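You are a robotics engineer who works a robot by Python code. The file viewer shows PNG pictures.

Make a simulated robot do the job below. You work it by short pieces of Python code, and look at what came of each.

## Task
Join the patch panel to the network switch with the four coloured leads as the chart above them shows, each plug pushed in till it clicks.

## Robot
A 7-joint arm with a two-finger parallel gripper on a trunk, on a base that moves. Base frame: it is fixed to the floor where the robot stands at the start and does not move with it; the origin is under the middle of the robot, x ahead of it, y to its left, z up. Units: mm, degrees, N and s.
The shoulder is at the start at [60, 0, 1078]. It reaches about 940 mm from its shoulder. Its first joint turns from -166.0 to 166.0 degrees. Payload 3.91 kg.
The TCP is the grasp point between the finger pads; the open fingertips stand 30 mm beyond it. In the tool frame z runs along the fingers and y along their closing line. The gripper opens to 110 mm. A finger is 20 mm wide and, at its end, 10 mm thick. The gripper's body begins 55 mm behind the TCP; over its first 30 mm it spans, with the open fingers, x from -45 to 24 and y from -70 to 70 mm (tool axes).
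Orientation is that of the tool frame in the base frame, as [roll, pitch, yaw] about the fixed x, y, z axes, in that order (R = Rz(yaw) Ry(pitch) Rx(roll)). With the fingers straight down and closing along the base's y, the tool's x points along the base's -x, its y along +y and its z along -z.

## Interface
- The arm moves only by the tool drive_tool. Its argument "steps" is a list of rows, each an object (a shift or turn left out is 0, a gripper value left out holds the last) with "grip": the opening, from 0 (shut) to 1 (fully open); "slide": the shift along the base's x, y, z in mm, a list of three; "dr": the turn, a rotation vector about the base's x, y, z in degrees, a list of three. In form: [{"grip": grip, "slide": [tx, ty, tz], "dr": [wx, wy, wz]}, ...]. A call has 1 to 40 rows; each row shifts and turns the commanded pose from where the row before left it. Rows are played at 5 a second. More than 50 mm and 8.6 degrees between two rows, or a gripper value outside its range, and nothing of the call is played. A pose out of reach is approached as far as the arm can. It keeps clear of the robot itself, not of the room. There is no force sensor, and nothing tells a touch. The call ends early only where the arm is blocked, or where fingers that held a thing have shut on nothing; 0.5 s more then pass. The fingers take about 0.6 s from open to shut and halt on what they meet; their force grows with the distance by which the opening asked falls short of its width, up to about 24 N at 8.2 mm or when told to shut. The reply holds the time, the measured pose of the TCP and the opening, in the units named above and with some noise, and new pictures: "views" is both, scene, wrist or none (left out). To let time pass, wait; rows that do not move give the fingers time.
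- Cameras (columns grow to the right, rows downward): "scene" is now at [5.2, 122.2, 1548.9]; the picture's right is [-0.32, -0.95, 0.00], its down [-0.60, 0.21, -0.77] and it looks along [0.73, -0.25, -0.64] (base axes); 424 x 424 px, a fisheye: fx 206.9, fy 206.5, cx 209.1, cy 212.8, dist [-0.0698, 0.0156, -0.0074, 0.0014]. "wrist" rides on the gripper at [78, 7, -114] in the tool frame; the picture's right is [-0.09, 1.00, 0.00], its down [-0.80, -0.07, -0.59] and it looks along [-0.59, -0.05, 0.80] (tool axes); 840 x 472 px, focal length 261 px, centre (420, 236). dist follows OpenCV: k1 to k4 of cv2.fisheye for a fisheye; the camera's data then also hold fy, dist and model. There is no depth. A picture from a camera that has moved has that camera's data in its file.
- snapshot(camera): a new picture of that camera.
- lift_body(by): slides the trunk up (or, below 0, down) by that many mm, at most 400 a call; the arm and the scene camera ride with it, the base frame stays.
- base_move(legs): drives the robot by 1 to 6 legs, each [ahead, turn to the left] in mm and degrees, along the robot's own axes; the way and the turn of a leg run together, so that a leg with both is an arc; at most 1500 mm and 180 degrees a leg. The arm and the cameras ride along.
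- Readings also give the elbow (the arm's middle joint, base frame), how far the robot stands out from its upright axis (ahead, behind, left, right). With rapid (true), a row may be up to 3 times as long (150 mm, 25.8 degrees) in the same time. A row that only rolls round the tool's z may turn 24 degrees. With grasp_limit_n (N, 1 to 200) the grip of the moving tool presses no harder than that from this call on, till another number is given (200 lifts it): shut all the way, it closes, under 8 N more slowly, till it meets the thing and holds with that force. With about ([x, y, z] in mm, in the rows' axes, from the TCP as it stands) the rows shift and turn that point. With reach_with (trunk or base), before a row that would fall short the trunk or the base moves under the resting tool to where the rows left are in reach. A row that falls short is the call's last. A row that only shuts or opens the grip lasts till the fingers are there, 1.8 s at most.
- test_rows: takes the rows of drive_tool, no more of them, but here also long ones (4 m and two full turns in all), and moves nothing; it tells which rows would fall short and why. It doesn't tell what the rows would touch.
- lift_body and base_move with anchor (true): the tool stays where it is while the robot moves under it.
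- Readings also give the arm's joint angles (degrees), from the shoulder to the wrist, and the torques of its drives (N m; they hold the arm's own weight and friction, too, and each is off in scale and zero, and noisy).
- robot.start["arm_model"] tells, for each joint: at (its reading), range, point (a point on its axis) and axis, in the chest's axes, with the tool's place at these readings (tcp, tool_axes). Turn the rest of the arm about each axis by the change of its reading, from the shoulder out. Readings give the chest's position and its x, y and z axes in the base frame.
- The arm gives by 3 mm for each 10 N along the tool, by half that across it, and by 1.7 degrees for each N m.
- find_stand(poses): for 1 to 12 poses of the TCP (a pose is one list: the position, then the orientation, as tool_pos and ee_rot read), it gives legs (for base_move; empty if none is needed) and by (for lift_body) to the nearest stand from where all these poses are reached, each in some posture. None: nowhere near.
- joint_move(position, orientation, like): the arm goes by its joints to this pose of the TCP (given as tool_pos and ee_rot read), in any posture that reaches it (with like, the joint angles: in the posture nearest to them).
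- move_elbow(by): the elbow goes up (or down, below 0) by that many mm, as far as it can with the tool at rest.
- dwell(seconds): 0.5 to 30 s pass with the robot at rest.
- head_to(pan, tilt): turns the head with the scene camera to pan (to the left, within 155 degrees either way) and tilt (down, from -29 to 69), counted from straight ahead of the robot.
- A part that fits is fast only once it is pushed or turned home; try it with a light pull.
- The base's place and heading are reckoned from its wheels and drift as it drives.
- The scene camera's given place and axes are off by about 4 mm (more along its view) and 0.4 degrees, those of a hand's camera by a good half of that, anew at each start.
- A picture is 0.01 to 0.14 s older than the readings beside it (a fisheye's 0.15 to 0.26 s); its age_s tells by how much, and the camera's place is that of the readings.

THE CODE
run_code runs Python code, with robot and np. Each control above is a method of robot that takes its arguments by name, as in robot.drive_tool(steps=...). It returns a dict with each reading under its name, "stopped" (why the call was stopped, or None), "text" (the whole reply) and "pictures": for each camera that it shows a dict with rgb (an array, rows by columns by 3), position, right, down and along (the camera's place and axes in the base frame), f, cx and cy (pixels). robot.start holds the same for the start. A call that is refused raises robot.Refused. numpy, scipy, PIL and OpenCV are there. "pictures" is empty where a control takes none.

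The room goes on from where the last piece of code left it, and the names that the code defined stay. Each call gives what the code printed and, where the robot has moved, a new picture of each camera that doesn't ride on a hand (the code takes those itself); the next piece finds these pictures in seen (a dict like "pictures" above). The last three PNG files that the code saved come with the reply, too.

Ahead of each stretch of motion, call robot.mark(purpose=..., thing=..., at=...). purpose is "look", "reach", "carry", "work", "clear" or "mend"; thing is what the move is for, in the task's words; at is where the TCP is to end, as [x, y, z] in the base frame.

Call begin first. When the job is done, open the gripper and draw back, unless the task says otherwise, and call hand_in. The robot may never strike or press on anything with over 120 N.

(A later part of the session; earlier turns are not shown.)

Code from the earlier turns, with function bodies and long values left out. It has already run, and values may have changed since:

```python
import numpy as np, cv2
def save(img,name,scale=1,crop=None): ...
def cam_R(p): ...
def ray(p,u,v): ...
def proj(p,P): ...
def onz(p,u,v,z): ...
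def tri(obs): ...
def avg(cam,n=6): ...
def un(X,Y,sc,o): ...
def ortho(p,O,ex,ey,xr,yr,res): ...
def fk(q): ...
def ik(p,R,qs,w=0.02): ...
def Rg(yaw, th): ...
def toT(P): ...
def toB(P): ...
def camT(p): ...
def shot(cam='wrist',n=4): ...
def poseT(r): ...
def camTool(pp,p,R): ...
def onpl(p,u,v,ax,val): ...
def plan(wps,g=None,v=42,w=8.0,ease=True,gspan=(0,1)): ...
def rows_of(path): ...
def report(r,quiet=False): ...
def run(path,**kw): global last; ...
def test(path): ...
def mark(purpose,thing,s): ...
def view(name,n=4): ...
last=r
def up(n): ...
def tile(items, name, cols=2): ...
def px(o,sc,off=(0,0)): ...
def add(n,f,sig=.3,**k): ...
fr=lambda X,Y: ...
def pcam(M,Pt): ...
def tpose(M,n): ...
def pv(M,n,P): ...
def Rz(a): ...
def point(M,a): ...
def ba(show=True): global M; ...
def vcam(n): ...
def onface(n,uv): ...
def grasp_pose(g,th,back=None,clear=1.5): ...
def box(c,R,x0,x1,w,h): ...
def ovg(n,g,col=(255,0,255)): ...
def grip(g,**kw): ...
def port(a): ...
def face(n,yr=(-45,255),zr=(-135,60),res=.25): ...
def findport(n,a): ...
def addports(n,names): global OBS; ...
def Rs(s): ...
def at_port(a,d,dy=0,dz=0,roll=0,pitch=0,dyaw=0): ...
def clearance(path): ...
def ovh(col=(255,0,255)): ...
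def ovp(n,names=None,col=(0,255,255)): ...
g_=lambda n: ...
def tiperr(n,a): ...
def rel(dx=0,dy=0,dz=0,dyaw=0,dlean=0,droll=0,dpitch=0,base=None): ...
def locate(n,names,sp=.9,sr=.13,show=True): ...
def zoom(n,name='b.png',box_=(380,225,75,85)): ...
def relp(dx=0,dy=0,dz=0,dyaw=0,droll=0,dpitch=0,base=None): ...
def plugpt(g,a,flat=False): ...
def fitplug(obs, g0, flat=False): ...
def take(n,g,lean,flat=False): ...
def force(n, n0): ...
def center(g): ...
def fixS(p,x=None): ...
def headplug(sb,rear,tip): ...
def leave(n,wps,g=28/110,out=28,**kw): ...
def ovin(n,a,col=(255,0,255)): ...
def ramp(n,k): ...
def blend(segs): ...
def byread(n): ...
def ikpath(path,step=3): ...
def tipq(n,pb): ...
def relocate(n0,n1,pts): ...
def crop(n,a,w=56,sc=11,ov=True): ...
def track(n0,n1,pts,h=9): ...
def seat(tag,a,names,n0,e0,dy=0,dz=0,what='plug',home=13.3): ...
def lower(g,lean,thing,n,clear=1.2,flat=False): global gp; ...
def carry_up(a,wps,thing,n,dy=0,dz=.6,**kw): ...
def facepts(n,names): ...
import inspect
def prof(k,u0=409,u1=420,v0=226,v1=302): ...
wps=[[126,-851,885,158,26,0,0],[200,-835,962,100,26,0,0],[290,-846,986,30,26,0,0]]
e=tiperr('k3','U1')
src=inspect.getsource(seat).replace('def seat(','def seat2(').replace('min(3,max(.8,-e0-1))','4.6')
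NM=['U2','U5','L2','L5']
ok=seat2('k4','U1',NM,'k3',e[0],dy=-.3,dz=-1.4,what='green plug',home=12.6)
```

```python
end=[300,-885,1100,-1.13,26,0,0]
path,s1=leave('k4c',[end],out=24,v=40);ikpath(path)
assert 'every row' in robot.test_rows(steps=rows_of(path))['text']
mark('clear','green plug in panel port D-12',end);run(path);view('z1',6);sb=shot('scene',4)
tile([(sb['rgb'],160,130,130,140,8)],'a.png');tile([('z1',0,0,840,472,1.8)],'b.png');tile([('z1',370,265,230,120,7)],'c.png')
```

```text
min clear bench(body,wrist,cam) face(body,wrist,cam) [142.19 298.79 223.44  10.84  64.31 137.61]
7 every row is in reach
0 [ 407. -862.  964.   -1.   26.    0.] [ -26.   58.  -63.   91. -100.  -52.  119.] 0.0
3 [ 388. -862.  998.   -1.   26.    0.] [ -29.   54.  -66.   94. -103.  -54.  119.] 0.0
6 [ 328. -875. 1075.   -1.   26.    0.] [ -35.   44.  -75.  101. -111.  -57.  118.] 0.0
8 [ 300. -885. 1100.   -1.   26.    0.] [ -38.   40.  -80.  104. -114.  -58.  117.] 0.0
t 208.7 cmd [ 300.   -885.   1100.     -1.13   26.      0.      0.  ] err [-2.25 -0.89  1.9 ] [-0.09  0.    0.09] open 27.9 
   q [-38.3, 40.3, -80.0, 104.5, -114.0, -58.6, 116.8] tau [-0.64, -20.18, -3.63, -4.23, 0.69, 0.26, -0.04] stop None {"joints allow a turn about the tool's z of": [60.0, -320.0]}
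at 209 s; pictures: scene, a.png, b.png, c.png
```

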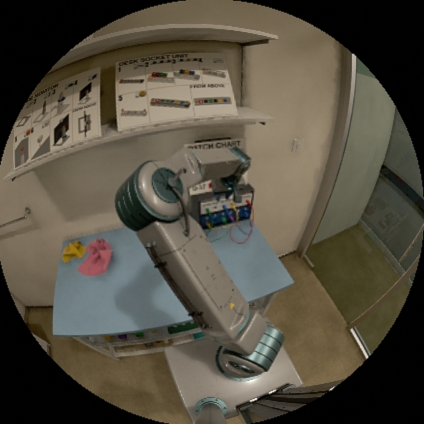

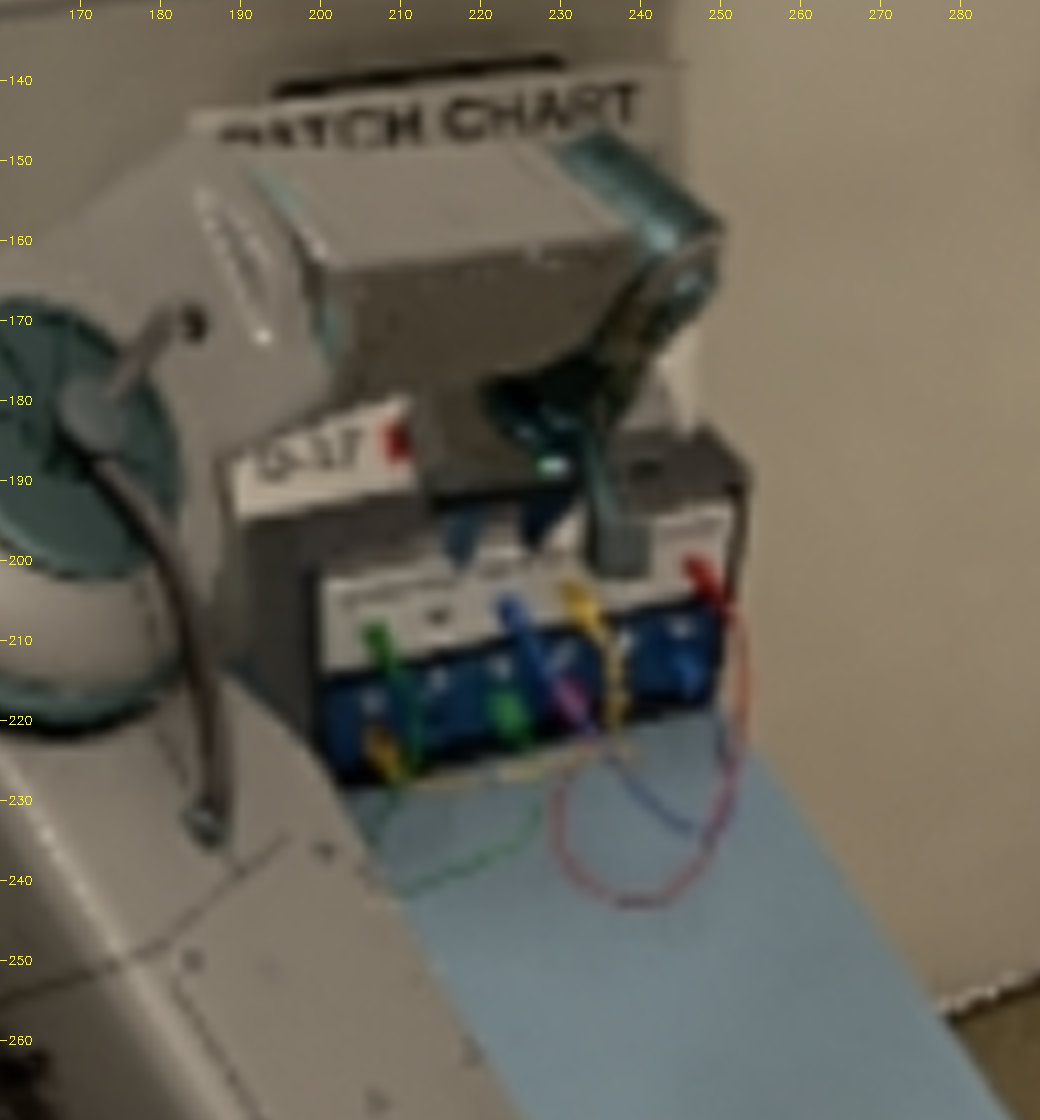

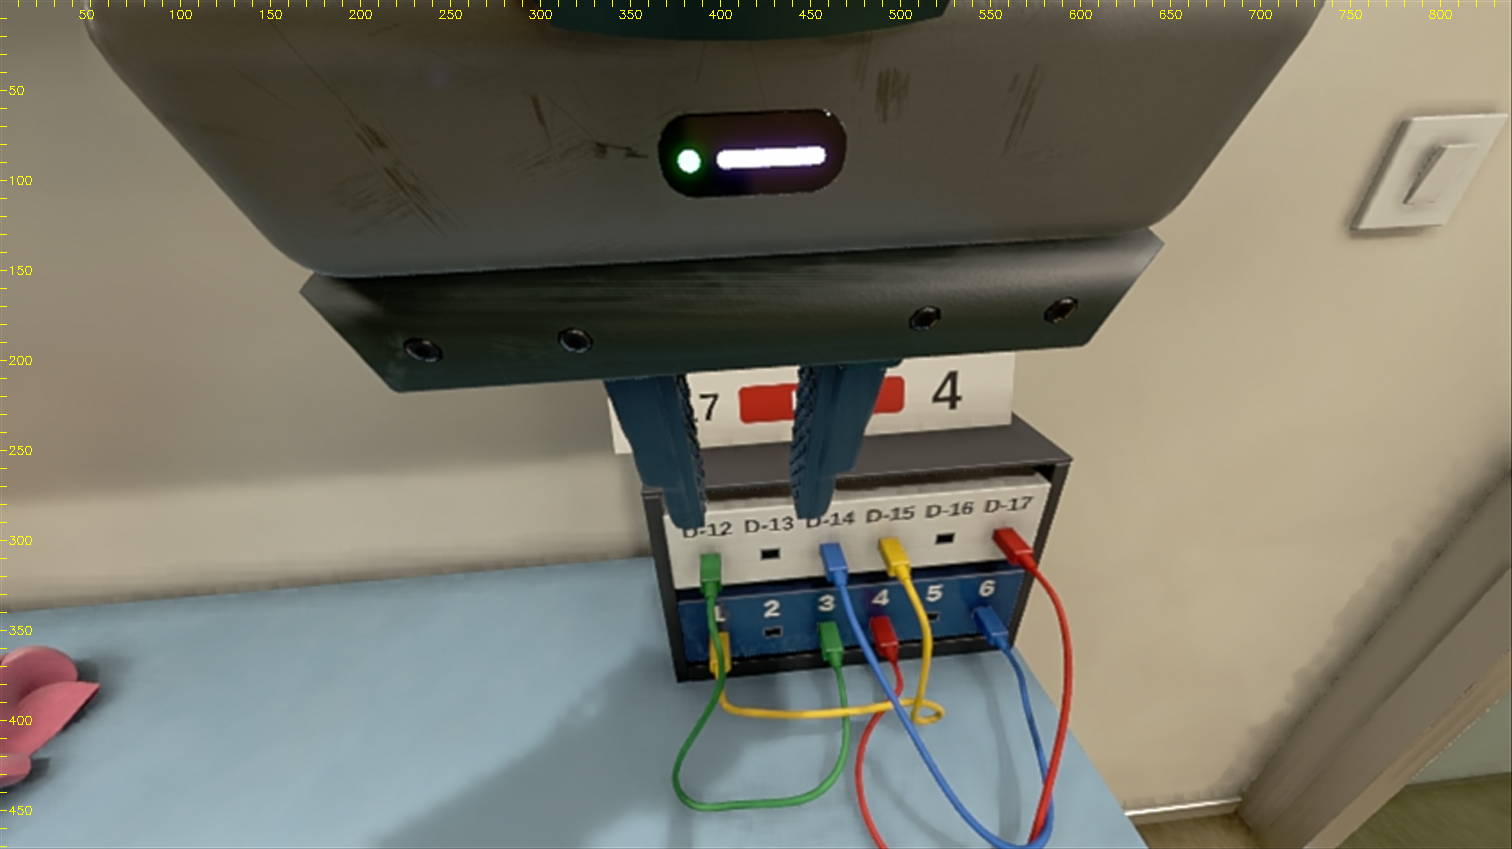

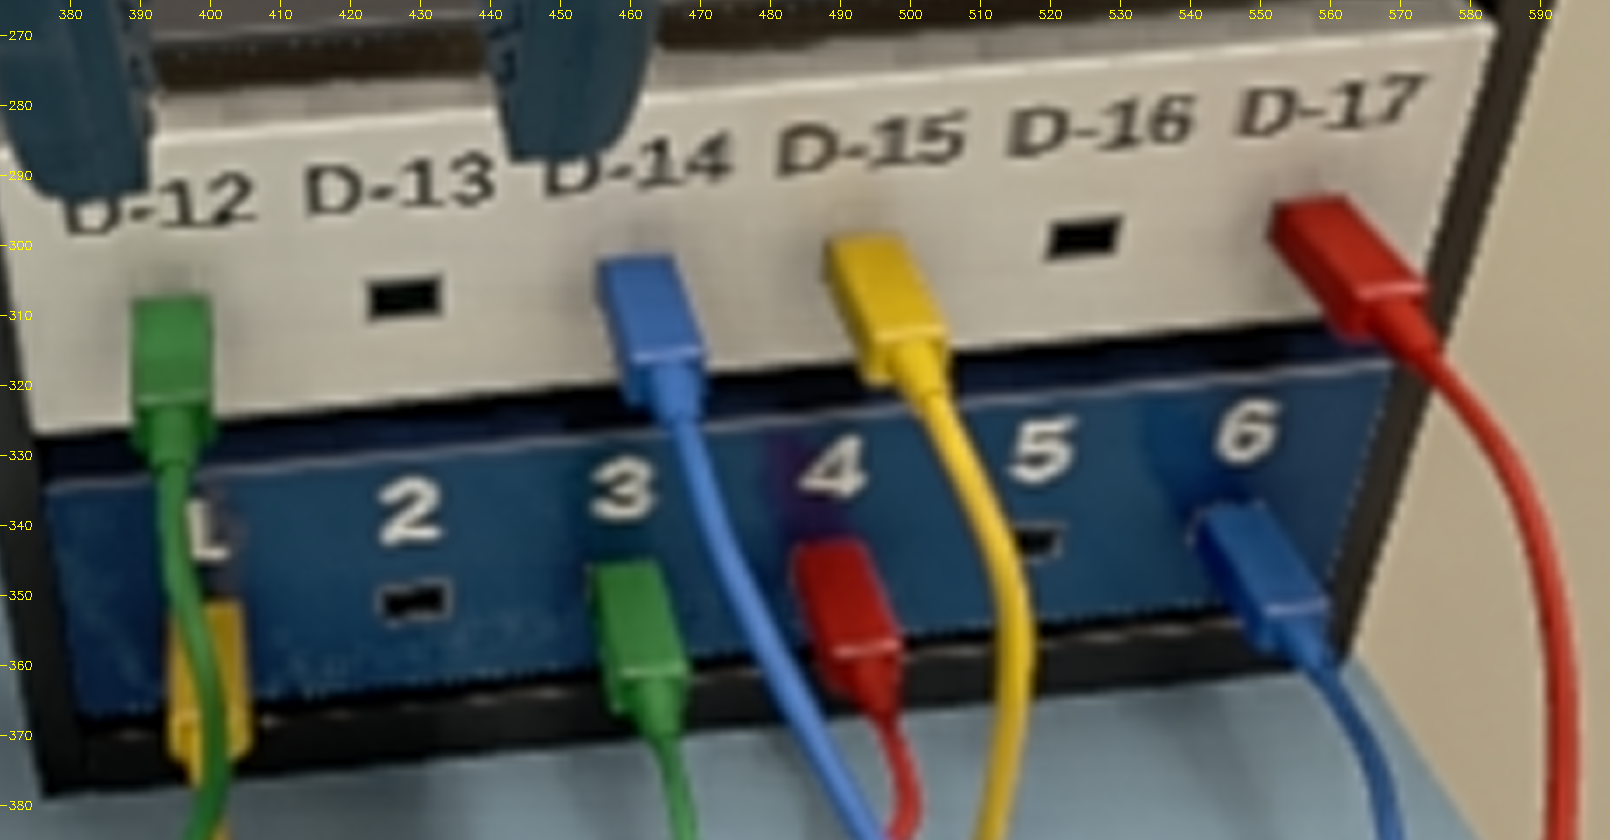

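Request:
hand_in()

```text
Handed in.
```

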